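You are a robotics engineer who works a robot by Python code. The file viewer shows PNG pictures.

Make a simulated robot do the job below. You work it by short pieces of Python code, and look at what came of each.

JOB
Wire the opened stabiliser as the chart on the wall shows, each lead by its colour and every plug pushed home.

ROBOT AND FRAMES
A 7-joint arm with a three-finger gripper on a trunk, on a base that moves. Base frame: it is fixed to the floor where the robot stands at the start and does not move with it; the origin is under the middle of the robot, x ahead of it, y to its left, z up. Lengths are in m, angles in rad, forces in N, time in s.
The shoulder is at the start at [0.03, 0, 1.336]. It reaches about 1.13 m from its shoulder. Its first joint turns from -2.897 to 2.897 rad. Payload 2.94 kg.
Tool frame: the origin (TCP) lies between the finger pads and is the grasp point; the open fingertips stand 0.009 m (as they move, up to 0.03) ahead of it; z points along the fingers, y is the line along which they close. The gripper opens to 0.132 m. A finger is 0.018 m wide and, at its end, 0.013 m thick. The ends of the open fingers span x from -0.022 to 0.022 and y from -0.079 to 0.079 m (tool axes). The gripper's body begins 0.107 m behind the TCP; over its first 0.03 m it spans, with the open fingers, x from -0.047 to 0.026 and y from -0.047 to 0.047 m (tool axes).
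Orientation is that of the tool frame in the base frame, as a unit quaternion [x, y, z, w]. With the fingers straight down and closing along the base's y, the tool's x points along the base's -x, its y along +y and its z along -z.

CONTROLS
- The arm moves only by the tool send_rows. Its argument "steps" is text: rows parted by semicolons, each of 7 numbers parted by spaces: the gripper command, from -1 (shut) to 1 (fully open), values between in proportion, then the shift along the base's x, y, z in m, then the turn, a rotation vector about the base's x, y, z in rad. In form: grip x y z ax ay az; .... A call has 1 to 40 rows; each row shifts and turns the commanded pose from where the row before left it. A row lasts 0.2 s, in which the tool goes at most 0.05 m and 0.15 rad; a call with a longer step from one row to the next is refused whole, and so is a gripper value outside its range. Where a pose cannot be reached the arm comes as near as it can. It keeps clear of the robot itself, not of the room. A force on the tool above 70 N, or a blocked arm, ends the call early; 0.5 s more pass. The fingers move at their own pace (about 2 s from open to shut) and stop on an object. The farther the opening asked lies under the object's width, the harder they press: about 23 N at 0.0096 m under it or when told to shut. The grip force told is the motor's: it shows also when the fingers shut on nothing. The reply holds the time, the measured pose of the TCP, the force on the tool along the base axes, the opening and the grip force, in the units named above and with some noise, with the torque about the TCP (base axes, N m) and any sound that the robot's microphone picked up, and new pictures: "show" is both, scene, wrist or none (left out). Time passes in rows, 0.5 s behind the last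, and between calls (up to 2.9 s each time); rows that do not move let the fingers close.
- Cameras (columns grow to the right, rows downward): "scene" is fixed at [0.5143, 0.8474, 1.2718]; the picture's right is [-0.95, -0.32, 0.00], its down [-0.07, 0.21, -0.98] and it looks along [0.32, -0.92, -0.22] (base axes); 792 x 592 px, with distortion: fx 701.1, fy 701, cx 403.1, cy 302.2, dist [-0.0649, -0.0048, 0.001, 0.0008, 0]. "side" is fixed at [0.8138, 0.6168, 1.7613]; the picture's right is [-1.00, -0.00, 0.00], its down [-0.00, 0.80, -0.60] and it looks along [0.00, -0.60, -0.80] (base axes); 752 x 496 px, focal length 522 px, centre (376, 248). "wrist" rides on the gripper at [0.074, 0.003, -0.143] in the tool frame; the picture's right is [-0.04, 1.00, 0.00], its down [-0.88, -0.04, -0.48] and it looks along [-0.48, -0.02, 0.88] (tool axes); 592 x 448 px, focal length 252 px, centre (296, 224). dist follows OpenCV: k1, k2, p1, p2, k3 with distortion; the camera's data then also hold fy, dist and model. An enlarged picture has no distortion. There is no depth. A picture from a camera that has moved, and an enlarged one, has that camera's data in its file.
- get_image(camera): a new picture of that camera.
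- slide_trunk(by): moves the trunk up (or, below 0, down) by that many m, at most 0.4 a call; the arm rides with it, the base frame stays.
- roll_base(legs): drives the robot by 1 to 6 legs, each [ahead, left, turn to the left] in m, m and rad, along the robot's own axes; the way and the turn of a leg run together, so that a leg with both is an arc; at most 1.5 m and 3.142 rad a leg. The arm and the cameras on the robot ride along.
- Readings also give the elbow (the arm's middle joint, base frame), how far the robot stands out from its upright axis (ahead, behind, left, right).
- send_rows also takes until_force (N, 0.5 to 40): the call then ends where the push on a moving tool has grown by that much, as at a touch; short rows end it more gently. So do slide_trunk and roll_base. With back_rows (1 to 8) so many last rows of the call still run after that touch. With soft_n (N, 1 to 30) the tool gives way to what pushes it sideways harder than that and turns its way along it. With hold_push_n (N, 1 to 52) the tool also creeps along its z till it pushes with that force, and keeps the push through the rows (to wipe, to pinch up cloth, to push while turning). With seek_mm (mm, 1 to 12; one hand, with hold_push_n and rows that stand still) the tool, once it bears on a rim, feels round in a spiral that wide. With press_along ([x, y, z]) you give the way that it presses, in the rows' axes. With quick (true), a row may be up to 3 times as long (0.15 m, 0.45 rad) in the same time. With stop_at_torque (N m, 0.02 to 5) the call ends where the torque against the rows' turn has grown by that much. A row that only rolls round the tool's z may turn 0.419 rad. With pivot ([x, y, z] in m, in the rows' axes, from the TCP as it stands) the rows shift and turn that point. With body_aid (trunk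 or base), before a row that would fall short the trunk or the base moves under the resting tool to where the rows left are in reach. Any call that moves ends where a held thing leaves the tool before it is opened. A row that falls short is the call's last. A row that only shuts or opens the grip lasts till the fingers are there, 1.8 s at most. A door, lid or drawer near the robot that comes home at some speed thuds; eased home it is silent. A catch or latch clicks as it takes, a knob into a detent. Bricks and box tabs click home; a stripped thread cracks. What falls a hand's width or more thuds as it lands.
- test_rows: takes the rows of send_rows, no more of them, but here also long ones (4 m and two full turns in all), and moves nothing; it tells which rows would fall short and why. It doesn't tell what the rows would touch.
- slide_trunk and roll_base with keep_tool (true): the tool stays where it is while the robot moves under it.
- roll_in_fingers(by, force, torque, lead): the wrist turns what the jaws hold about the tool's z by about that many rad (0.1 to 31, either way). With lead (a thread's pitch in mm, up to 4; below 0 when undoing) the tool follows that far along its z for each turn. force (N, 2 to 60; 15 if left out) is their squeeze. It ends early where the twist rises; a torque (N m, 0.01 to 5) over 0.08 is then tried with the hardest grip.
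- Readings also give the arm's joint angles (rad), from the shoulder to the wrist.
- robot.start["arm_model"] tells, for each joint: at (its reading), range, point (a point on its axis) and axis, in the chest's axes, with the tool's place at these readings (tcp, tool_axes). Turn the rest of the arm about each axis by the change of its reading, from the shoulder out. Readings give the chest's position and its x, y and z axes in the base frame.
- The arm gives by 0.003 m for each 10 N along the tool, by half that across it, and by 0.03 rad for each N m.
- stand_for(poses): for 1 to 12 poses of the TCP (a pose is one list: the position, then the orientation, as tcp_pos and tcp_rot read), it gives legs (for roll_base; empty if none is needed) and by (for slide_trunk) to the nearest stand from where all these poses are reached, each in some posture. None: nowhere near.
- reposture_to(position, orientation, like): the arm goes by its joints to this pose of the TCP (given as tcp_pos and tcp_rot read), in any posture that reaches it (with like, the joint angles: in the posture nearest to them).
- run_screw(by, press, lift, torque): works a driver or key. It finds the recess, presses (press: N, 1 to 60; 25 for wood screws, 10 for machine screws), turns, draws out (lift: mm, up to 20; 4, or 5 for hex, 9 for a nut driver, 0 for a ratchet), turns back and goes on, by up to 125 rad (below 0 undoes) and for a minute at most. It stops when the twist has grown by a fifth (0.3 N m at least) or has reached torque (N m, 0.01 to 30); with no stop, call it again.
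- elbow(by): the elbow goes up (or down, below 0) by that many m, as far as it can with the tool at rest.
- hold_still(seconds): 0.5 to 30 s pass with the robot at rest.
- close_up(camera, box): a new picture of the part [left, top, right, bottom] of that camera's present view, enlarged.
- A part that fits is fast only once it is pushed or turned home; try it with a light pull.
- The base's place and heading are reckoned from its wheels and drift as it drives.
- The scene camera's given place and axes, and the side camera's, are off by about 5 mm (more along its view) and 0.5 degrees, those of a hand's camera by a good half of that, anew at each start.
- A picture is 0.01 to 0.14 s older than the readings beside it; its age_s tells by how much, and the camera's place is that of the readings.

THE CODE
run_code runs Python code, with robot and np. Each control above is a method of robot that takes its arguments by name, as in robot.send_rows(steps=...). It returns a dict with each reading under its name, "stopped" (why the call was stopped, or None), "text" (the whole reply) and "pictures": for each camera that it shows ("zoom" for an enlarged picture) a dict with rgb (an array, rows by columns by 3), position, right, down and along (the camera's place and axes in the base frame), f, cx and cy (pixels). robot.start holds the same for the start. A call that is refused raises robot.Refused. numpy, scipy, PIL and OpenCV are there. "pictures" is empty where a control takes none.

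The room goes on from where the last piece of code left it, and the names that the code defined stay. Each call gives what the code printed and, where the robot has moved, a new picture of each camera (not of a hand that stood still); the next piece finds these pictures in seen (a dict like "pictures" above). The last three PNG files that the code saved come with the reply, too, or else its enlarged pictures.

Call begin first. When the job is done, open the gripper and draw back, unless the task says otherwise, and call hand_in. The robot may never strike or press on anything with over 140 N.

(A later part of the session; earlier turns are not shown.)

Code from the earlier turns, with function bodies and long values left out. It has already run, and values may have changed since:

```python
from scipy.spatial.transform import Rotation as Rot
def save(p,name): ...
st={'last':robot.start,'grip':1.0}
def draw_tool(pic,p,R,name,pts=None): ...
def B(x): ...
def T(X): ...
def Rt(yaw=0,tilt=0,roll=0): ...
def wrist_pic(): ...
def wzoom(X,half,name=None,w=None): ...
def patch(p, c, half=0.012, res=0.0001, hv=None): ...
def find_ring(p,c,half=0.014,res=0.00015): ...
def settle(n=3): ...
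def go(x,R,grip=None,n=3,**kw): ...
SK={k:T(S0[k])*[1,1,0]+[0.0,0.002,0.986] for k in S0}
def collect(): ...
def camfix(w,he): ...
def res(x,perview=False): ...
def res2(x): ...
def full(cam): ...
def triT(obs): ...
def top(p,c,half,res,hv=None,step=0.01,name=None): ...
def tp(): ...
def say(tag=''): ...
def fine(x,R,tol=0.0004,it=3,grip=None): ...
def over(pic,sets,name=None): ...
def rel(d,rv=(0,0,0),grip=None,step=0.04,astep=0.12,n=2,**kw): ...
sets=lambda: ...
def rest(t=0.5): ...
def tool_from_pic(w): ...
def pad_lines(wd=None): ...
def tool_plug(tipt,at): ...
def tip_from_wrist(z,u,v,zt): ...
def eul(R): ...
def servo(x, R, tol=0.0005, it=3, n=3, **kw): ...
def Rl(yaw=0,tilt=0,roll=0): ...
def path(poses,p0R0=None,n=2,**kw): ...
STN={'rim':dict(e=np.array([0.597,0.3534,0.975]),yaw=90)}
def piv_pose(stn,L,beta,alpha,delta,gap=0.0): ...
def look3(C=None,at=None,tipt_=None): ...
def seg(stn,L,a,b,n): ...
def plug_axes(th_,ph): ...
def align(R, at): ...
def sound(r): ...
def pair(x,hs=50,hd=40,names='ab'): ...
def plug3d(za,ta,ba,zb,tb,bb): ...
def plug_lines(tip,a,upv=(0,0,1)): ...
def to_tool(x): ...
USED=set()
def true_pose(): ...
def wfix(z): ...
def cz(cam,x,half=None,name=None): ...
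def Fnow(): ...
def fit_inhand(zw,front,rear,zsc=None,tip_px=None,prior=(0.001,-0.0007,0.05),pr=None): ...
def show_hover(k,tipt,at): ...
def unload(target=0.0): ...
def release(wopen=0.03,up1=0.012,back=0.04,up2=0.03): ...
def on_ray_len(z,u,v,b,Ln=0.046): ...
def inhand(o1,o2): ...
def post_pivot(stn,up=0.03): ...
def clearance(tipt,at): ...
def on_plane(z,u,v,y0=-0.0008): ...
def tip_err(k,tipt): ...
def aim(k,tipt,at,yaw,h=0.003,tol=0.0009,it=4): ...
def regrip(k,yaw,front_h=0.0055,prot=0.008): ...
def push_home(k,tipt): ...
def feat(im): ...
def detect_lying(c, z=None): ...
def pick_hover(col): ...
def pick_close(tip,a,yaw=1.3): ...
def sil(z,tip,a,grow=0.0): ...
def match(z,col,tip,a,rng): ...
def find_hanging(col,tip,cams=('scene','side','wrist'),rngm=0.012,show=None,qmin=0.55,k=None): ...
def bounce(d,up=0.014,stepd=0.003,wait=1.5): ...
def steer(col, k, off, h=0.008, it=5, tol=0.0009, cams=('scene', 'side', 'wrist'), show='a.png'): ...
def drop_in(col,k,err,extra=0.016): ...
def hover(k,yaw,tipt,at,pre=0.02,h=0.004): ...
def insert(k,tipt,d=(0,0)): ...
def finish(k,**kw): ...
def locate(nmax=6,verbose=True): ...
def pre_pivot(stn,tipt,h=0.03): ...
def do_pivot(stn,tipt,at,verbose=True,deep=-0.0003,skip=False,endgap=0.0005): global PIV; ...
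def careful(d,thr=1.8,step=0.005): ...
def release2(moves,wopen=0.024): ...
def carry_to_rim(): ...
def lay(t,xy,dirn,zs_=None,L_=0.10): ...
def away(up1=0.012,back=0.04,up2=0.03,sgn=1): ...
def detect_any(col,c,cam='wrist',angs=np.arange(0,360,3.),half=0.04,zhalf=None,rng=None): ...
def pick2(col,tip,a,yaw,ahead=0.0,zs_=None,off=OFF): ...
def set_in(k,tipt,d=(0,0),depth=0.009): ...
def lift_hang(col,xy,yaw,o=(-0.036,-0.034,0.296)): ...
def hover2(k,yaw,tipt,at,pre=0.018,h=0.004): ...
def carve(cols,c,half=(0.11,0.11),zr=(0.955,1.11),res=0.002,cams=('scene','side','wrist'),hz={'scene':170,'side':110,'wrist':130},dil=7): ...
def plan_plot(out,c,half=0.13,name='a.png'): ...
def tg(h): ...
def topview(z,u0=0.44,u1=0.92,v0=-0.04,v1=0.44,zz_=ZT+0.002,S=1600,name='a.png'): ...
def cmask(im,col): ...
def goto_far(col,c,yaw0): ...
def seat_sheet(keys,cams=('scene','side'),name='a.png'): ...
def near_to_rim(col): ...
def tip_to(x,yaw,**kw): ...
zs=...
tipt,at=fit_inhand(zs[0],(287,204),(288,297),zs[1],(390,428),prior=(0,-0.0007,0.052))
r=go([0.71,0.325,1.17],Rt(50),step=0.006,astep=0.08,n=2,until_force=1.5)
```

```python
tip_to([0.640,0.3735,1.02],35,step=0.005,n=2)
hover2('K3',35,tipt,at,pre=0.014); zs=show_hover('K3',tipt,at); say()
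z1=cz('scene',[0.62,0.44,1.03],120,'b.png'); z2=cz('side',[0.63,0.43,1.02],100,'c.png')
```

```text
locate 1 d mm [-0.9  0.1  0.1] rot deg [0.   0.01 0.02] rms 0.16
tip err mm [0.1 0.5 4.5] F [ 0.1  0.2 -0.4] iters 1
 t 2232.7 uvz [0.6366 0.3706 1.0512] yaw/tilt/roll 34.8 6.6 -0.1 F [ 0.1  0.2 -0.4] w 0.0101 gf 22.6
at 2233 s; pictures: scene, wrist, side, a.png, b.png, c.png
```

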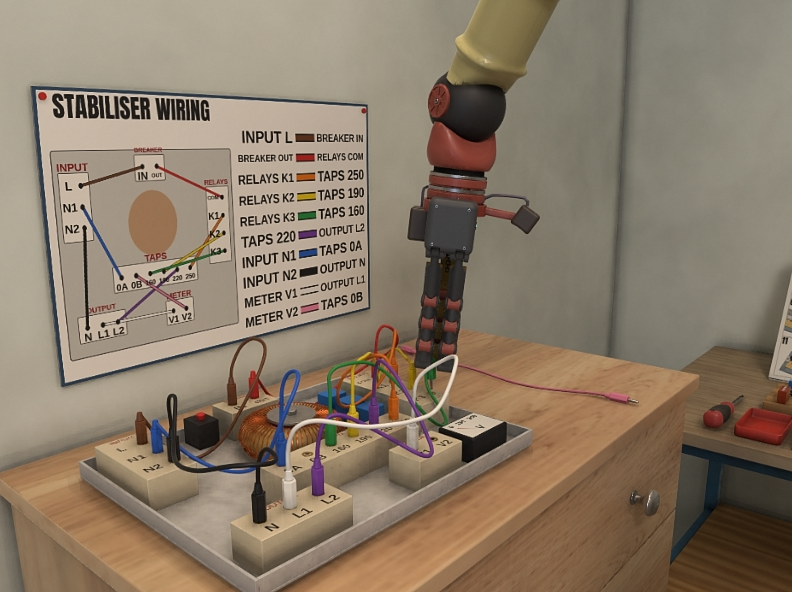

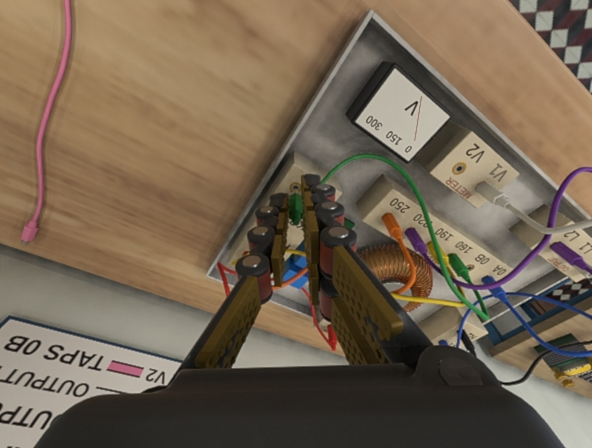

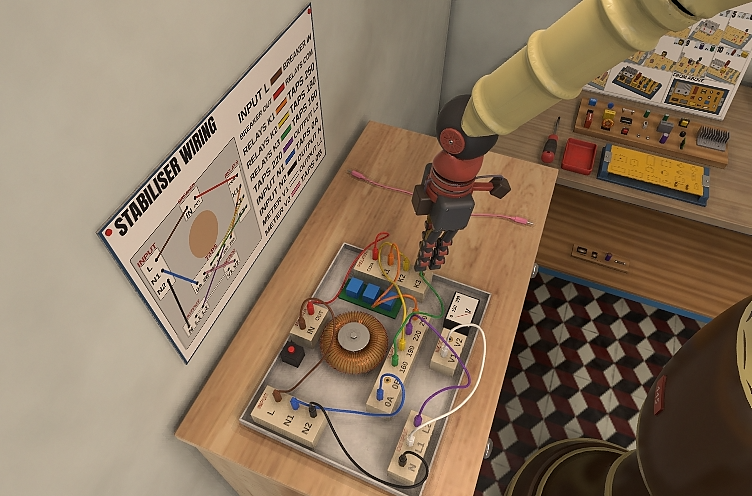

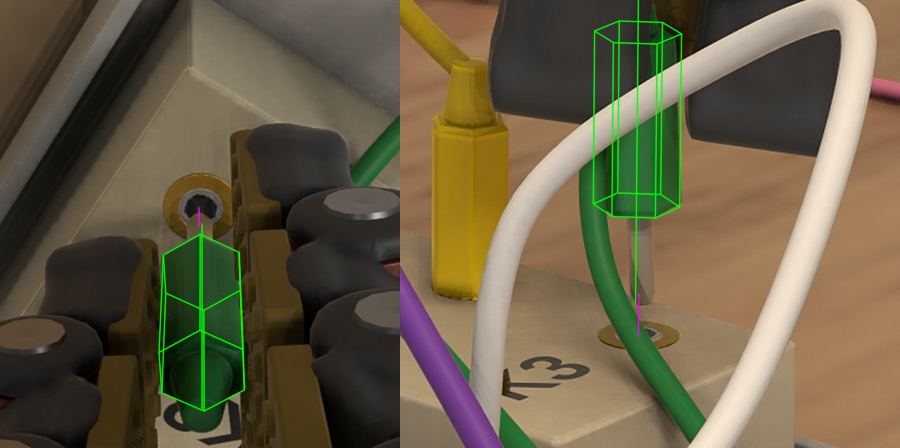

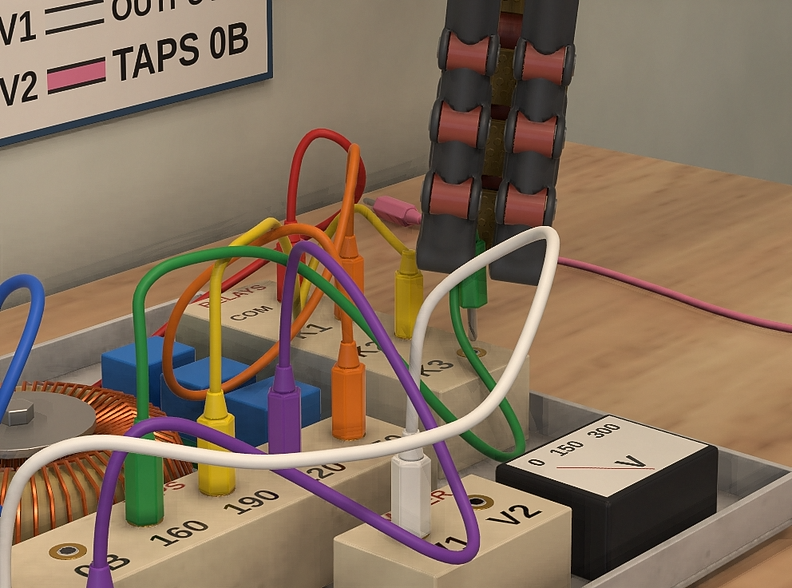

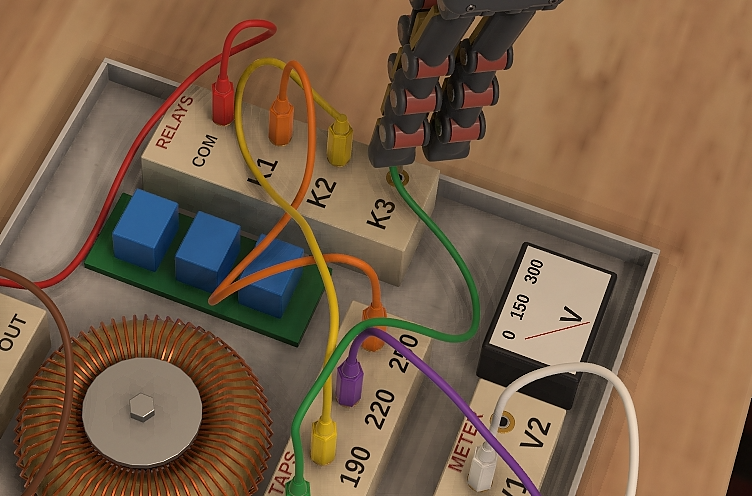

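```python
ok=insert('K3',tipt,(0.0,0.0)); print(ok); say()
z1=cz('scene',SK['K3']+[0,0,0.015],50,'b.png'); z2=cz('side',SK['K3']+[0,0,0.015],50,'c.png')
```

```text
entered [-0.6  1.3 -3.3] [-0.5  0.5  3. ] None
3.3mm [-1.1  0.9  3.4] | 4.4mm [-2.5  0.5  7.6] | 6.2mm [-2.6  1.2 10.5] | 6.2mm [-2.5  1.1 12.3] | 8.3mm [-2.4 -0.5 10. ] SNAP | 10.8mm [-2.8  0.8 12.8] | 10.8mm [-1.8 -0.4 16.9]
tip now [  1.3   1.7 -13.3] ['heard: snap'] None
True
 t 2243.4 uvz [0.6355 0.3708 1.0333] yaw/tilt/roll 34.8 7.1 -0.7 F [-1.8 -0.4 16.9] w 0.0101 gf 23.0
at 2243 s; pictures: scene, wrist, side, b.png, c.png
```

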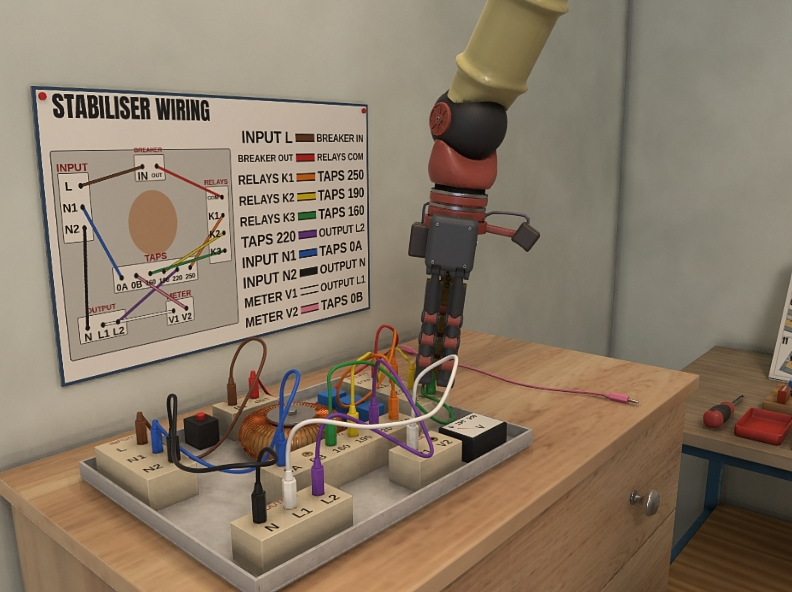

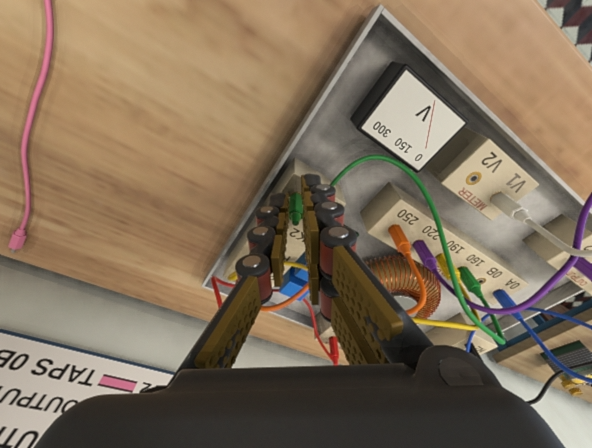

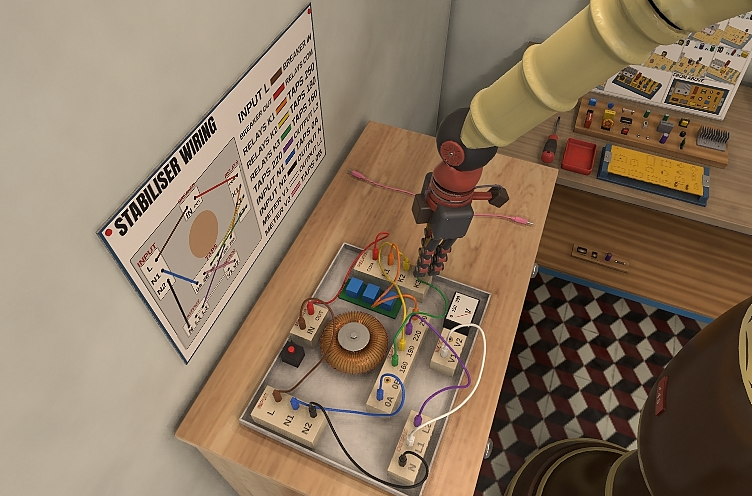

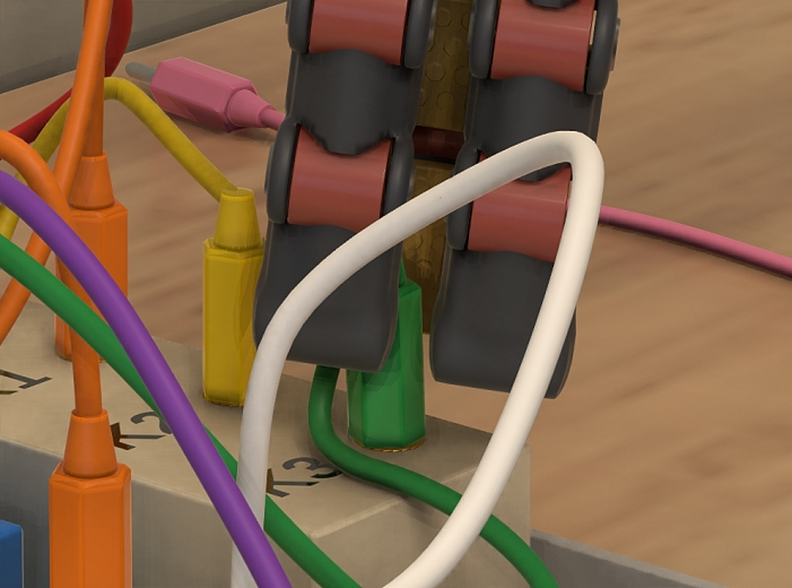

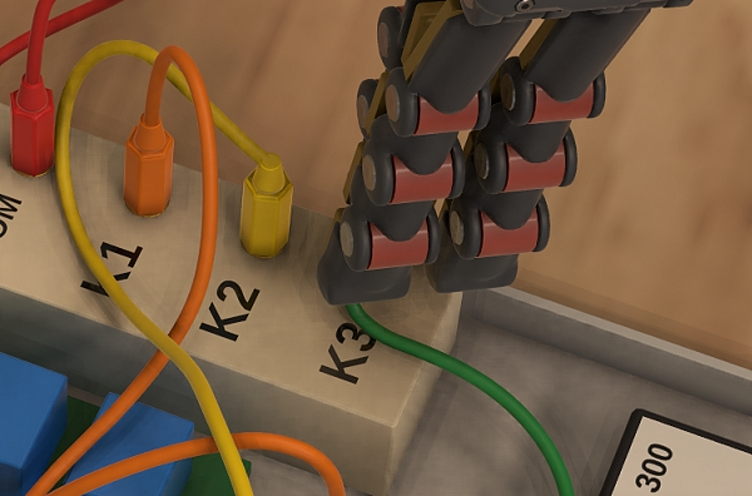

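```python
USED.add('K3')
ex=Rl(35).apply([1,0,0])
ok=release2([[0,0,0.008],ex*0.008+[0,0,0.03],ex*0.02+[0,0,0.06]],wopen=0.017)
z1=cz('scene',[0.62,0.44,1.02],110,'b.png'); z2=cz('side',[0.62,0.43,1.01],100,'c.png')
```

```text
unloaded F [ 1.9 -1.3 -0.8] [0.6353 0.3708 1.0334]
released t 2255.7 uvz [0.6121 0.356  1.1302] yaw/tilt/roll 34.9 6.6 -0.7 F [ 0.3  0.  -0.8] w 0.0173 gf 0.1
at 2256 s; pictures: scene, wrist, side, b.png, c.png
```

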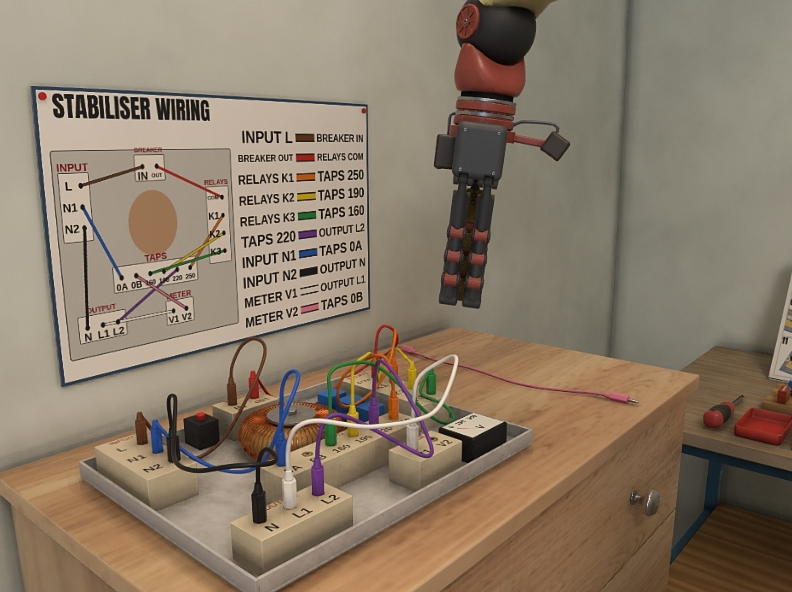

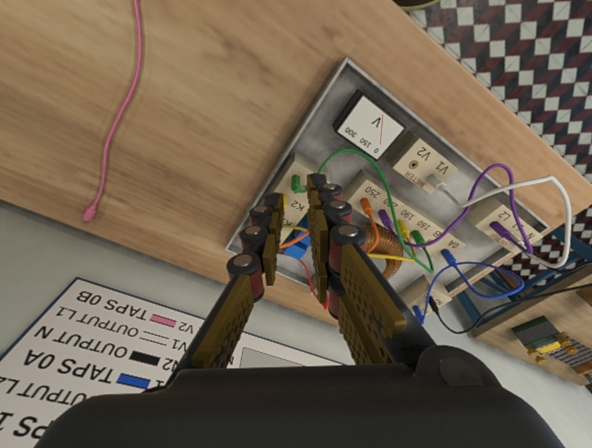

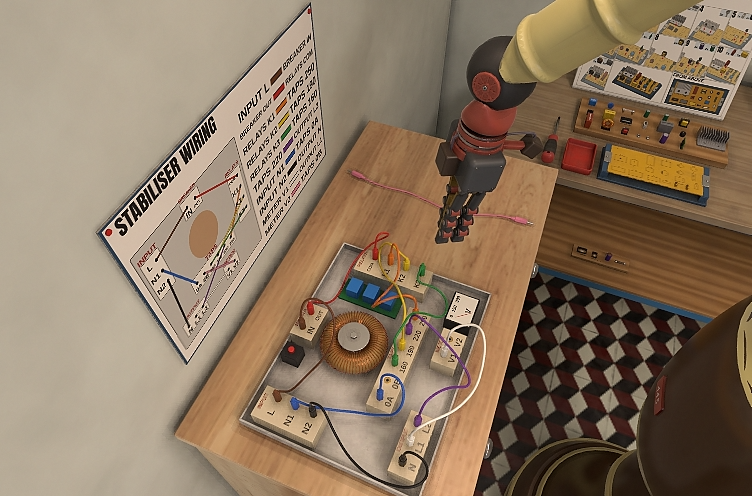

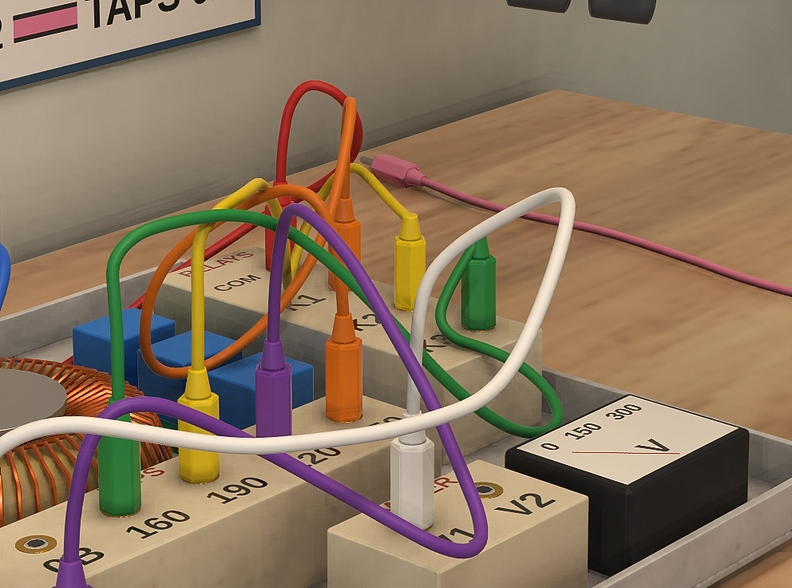

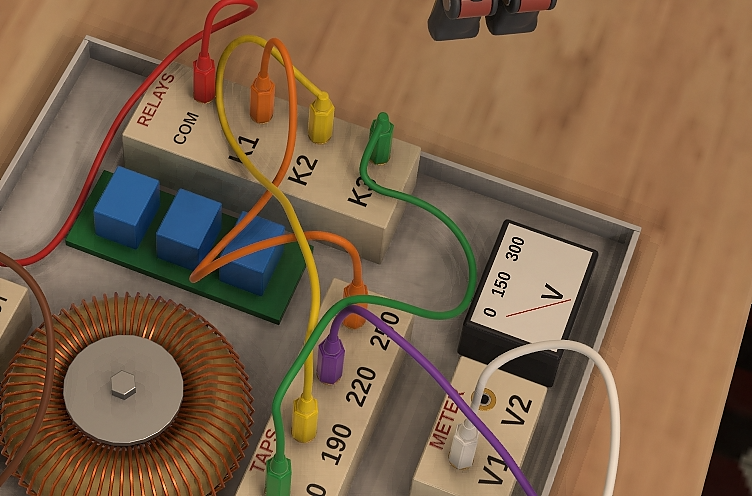

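```python
go([0.58,0.28,1.17],Rt(10),step=0.025,astep=0.12,n=0)
tipt,at=near_to_rim('pink'); print(tipt,at)
```

```text
pink [0.4828 0.1472 0.957 ] 3.0 quality 0.94
before closing: tip in tool [ 0.0279 -0.001   0.0221] q 0.94 F [ 0.   0.1 -0.2]
picked t 2271.9 uvz [0.5096 0.1475 1.0034] yaw/tilt/roll 1.5 -0.1 0.1 F [ 0.1 -0.3  0.2] w 0.0115 gf 11.7 
[ 0.0279 -0.0007  0.0228] [1. 0. 0.]
at 2272 s; pictures: scene, wrist, side, c.png
```

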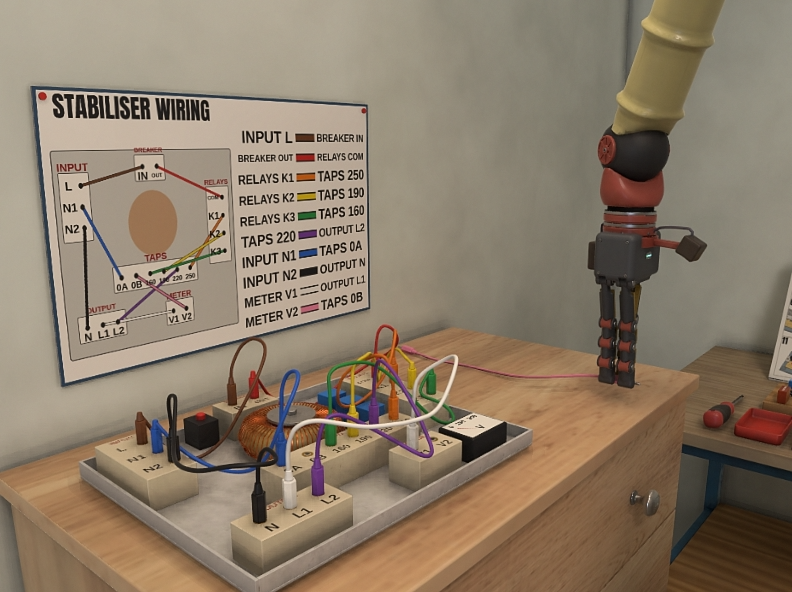

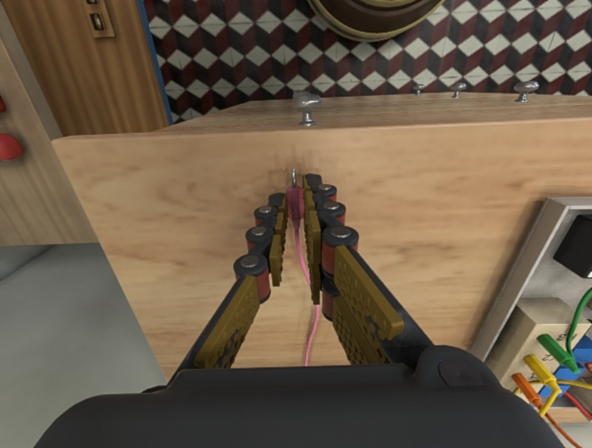

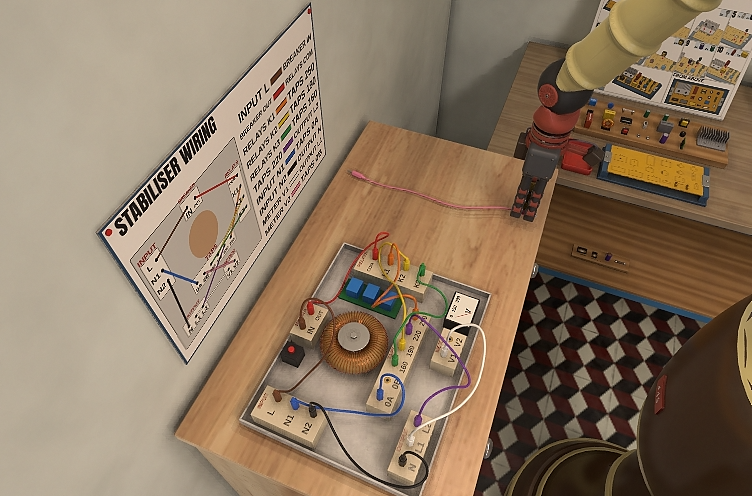

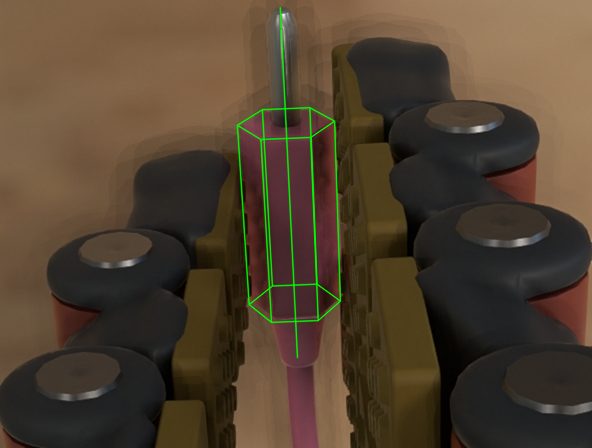

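```python
go([0.52,0.155,1.12],Rt(1),step=0.015,n=0)
go([0.57,0.28,1.13],Rt(50),step=0.015,astep=0.1,n=0)
go([0.597,0.35,1.09],Rt(90),step=0.015,astep=0.1,n=2)
stn=STN['rim']; pre_pivot(stn,tipt); say(); print(st['corr'][0],st['corr'][1].as_rotvec())
z1=cz('scene',[0.62,0.38,1.02],90,'b.png'); z2=cz('side',[0.63,0.36,1.01],80,'c.png')
p,R=true_pose(); z=cz('wrist',[0.597,0.3534,0.975],70)
e=STN['rim']['e']; save(over(z,[([[e+[-0.05,0,0],e+[0.05,0,0]]],(255,0,255))]),'a.png')
```

```text
locate 0 d mm [0. 0. 0.] rot deg [0. 0. 0.] rms 0.00
 t 2282.8 uvz [0.5951 0.3607 1.0399] yaw/tilt/roll 90.4 49.1 -0.3 F [ 0.4  0.  -0.3] w 0.0115 gf 11.1 
[0. 0. 0.] [0. 0. 0.]
at 2283 s; pictures: scene, wrist, side, b.png, c.png, a.png
```

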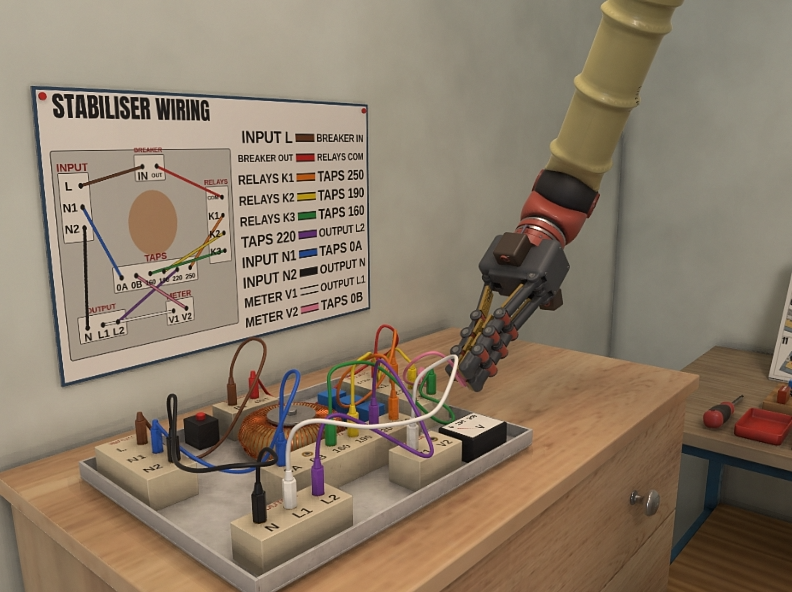

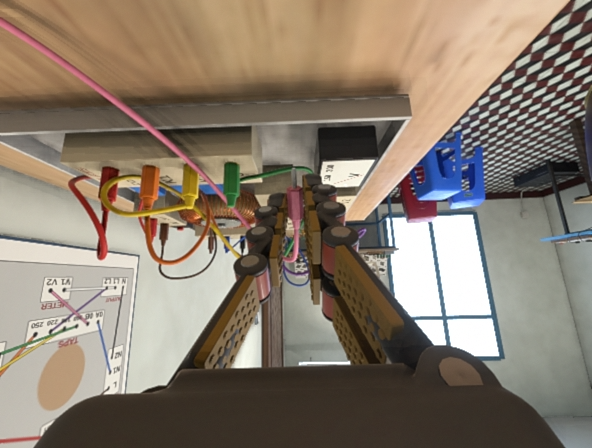

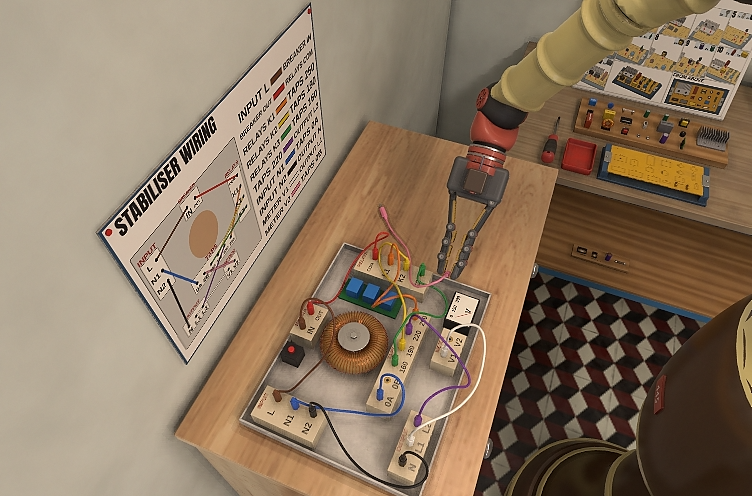

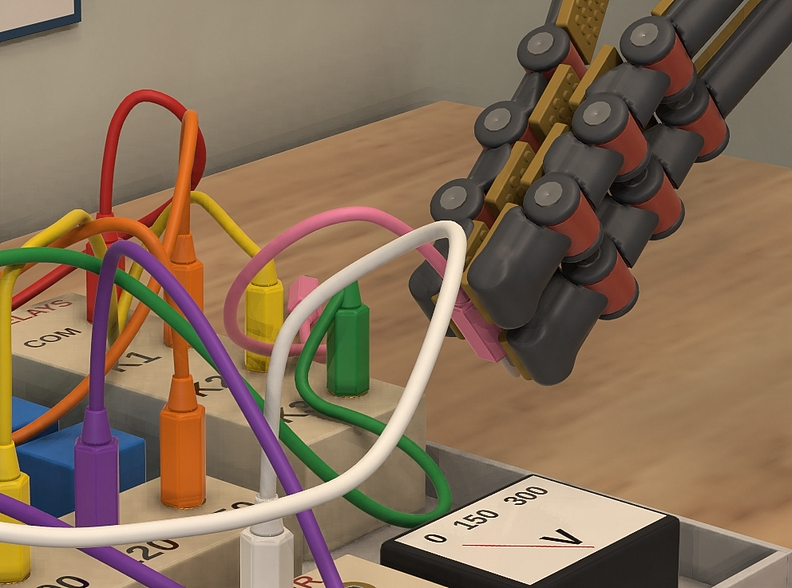

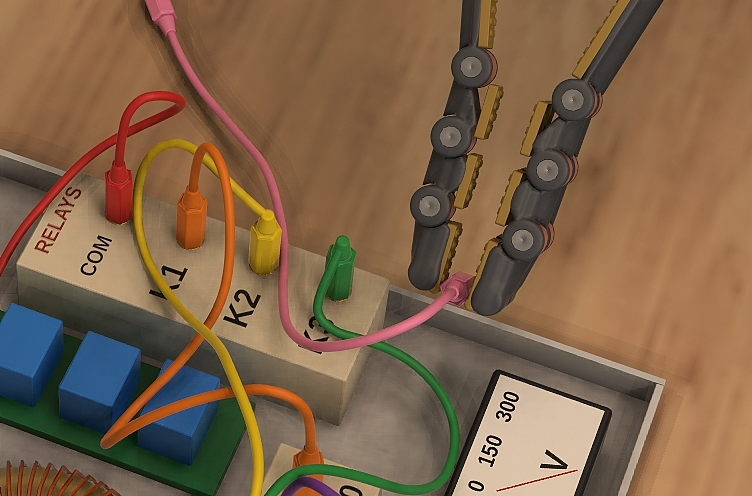

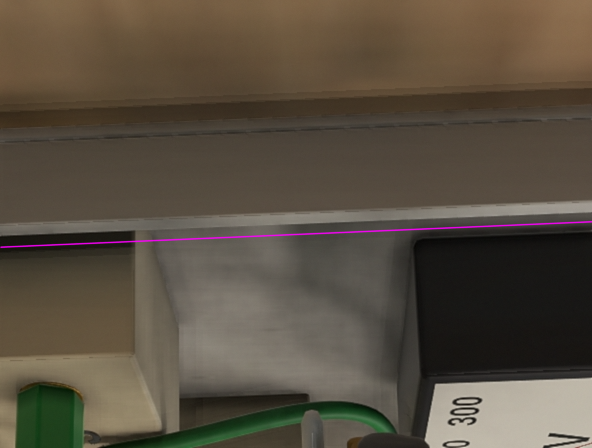

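```python
st['corr']=(np.array([-0.001,0.0003,0.0003]),Rot.identity()); true_pose()
ok=do_pivot(stn,tipt,at)
if ok: zs=post_pivot(stn)
```

```text
start err [0.7 0.3 0.3] F [ 0.2 -0.2 -0.1] | 20: err [-0.8  3.2 -1.2] F [ 1.2  7.6 -1.6] w 0.0115 | 42: err [ 2.1  1.2 -0.5] F [-0.6  2.7  0.5] w 0.0099 | 66: err [-0.4  2.4  1.4] F [ 0.3  0.8 -0.2] w 0.0099 | 90: err [ 0.8  0.3 -0.4] F [0.1 0.6 0. ] w 0.0099
 t 2298.3 uvz [0.5995 0.3596 1.0463] yaw/tilt/roll 89.9 -0.3 0.0 F [0.2 0.4 0.3] w 0.0099 gf 23.1 
locate 0 d mm [0. 0. 0.] rot deg [0. 0. 0.] rms 0.00
at 2298 s; pictures: scene, wrist, side, a.png, b.png
```

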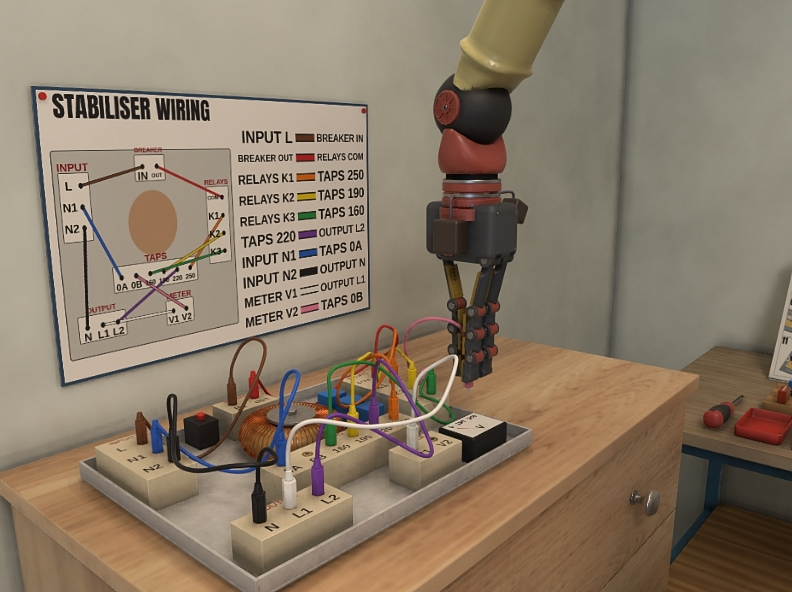

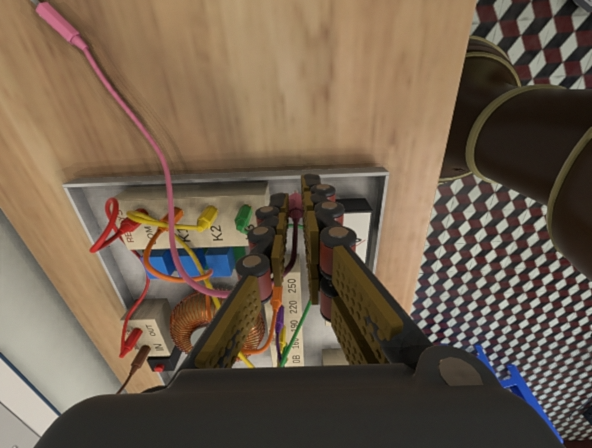

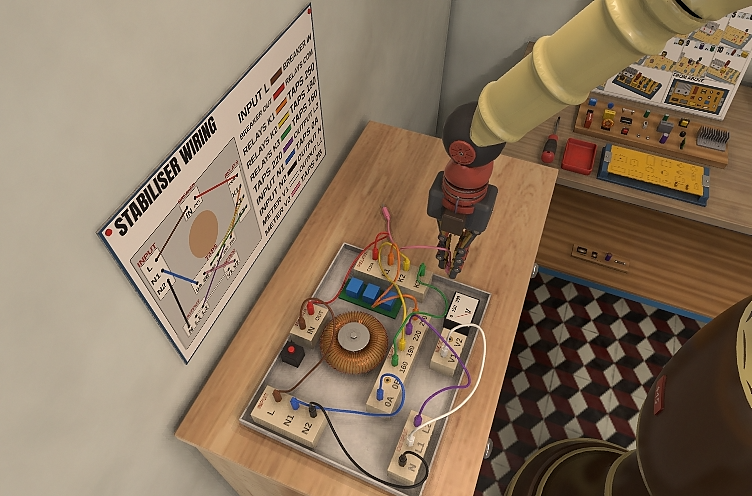

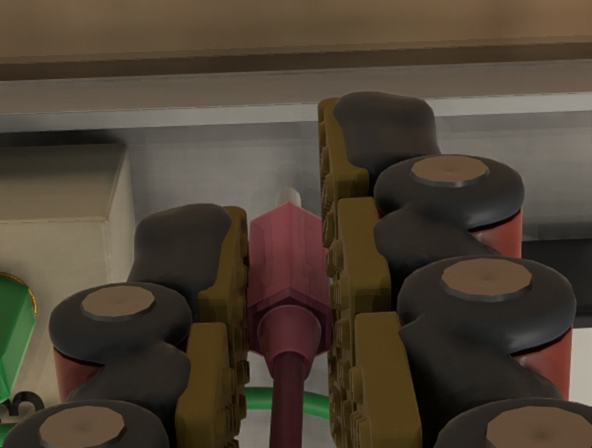

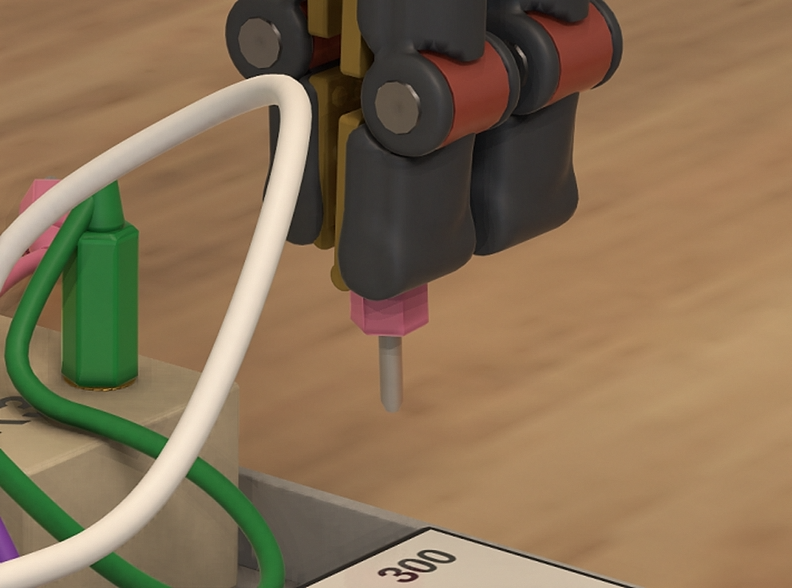

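```python
tipt,at=fit_inhand(zs[0],(289,202),(290,287),zs[1],(392,413),prior=(0,-0.0007,0.05)); clearance(tipt,at)
save(np.hstack([over(zs[0],[(tool_plug(tipt,at),(0,255,0))])[:,100:500],over(zs[1],[(tool_plug(tipt,at),(0,255,0))])[70:518,150:650]]),'c.png')
r=go([0.60,0.345,1.10],Rt(80),step=0.008,astep=0.08,n=0,until_force=1.5); print(r['stopped'])
r=go([0.61,0.29,1.13],Rt(50),step=0.008,astep=0.08,n=0,until_force=1.5); print(r['stopped'])
go([0.63,0.25,1.16],Rt(-10),step=0.012,astep=0.1,n=0)
go([0.65,0.24,1.25],Rt(-40),step=0.012,astep=0.1,n=0)
go([0.62,0.23,1.32],Rt(-75),step=0.008,astep=0.08,n=2); rest(2.5)
st['corr']=(np.zeros(3),Rot.identity()); p,R=true_pose(); say()
t,qs,e=find_hanging('pink',p+R.apply([-0.035,-0.025,0.28]),rngm=0.03,show='a.png'); print(t,qs,e)
```

```text
tip [0.0003 0.0002 0.0514] angles [ 3.3053 -0.1941] res [ 0.3 -0.2 -0.1  0.1 -0.6 -0.2]
lead above front face 7.6 mm, beside axis 23.0
trail above front face 10.2 mm, beside axis -20.9
thumb- above front face 9.4 mm, beside axis -8.0
None
None
 t 2314.8 uvz [0.6216 0.2303 1.3198] yaw/tilt/roll -74.9 -0.0 0.0 F [-0.  -0.1 -0.4] w 0.0099 gf 22.6 
[0.59   0.1896 1.0314] [0.93, 0.79, 0.77] [0.0002, 0.0002]
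at 2315 s; pictures: scene, wrist, side, c.png, a.png
```

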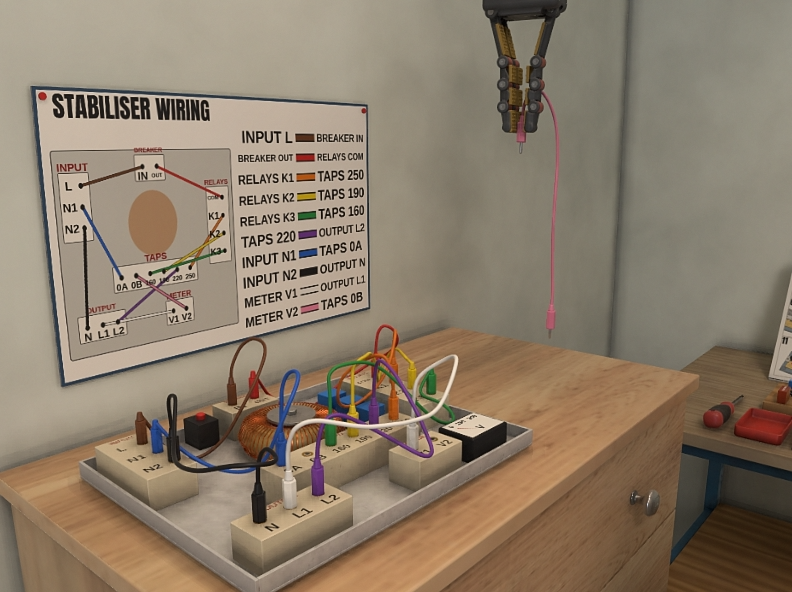

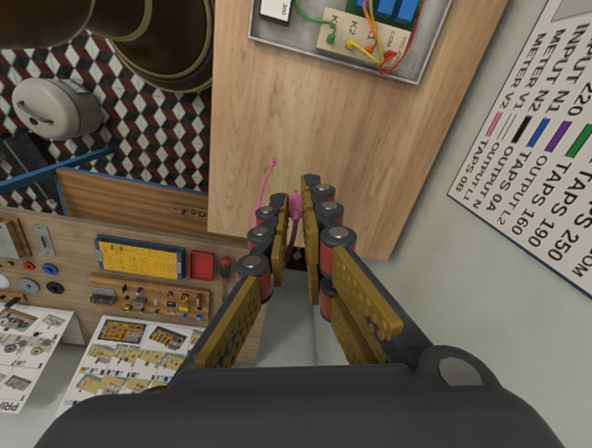

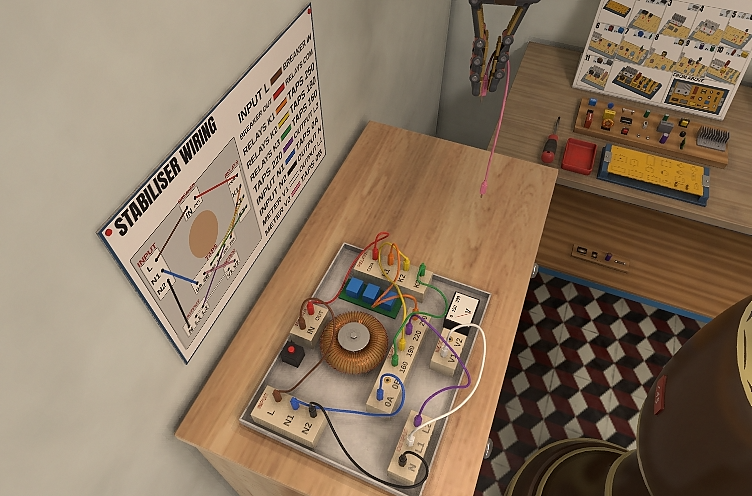

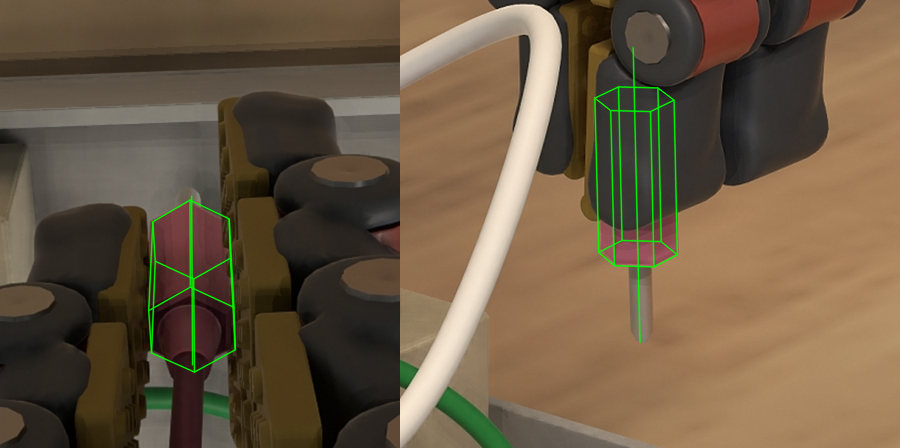

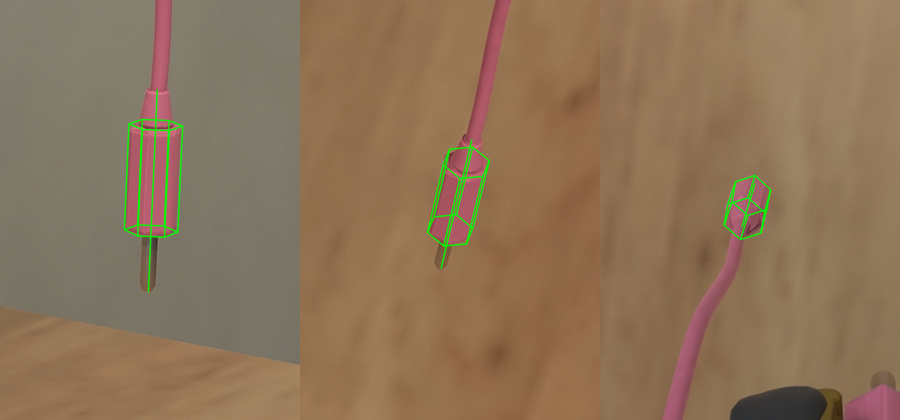

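```python
lay(t,(0.634,0.181),(-0.26,0.966)); say()
tip_to([0.575,0.39,1.07],-95,step=0.008,astep=0.06)
tip_to([0.562,0.44,1.025],-100,step=0.007,astep=0.06,n=2); say()
z1=cz('scene',[0.56,0.44,1.05],130,'b.png'); z2=cz('side',[0.58,0.36,1.0],130,'c.png')
```

```text
t 2323.4 uvz [0.6391 0.3183 1.1904] yaw/tilt/roll -74.9 -0.0 0.0 F [-0.3 -0.8  0.7] w 0.0099 gf 22.8 
 t 2329.3 uvz [0.5625 0.4434 1.0782] yaw/tilt/roll -99.8 3.2 -0.2 F [ 0.3  0.7 -0. ] w 0.0099 gf 22.9
at 2329 s; pictures: scene, wrist, side, b.png, c.png
```

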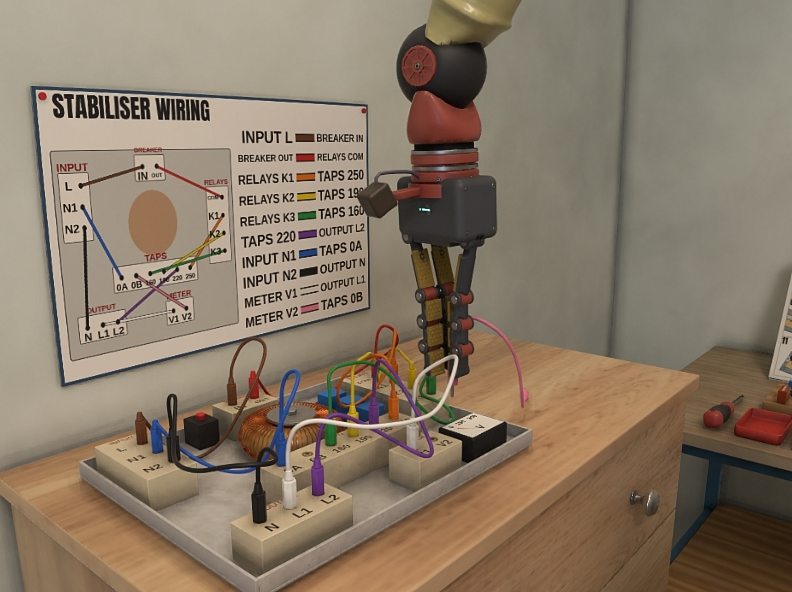

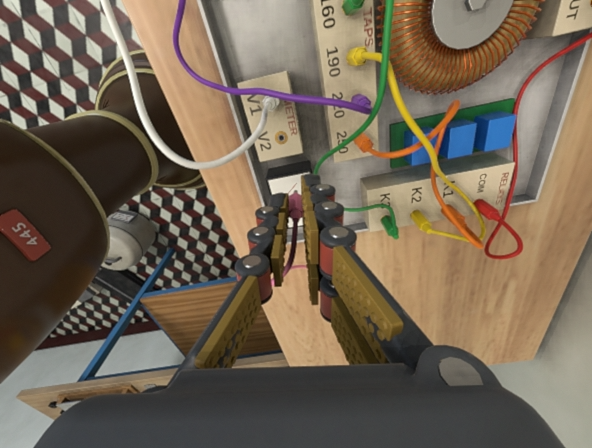

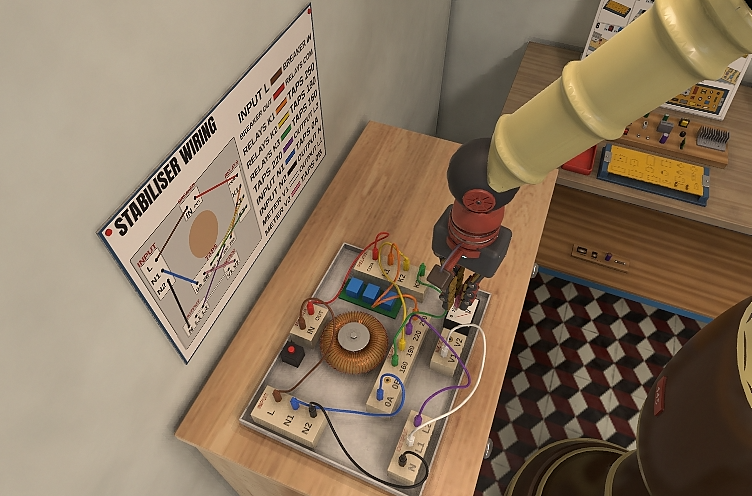

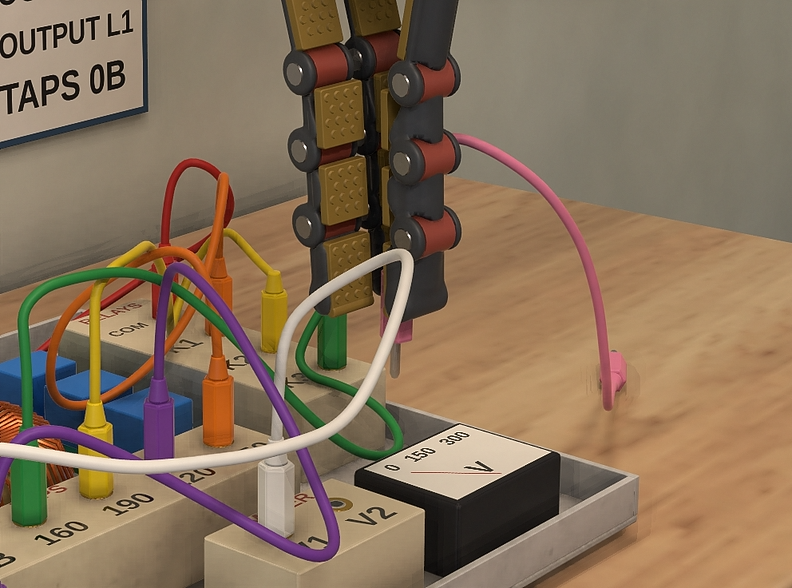

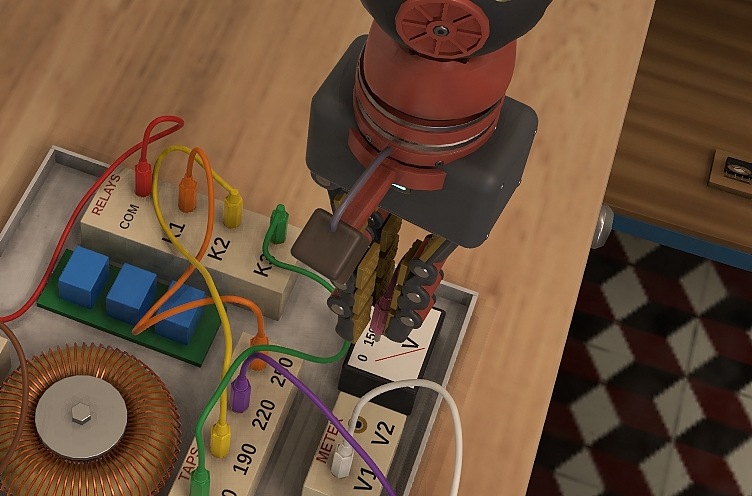

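```python
tip_to([0.557,0.455,1.008],-100,step=0.005)
tip_to([0.555,0.474,1.008],-100,step=0.004,n=2)
hover2('V2',-100,tipt,at,pre=0.012); zs=show_hover('V2',tipt,at); say()
z1=cz('scene',[0.555,0.47,1.05],100,'b.png'); z2=cz('side',[0.555,0.47,1.02],70,'c.png')
```

```text
locate 0 d mm [0. 0. 0.] rot deg [0. 0. 0.] rms 0.00
tip err mm [-0.4 -0.8  2.3] F [ 0.3  0.  -0.4] iters 1
 t 2334.4 uvz [0.5547 0.4799 1.0477] yaw/tilt/roll -99.8 3.4 -0.2 F [ 0.3  0.  -0.4] w 0.0099 gf 23.1
at 2334 s; pictures: scene, wrist, side, a.png, b.png, c.png
```

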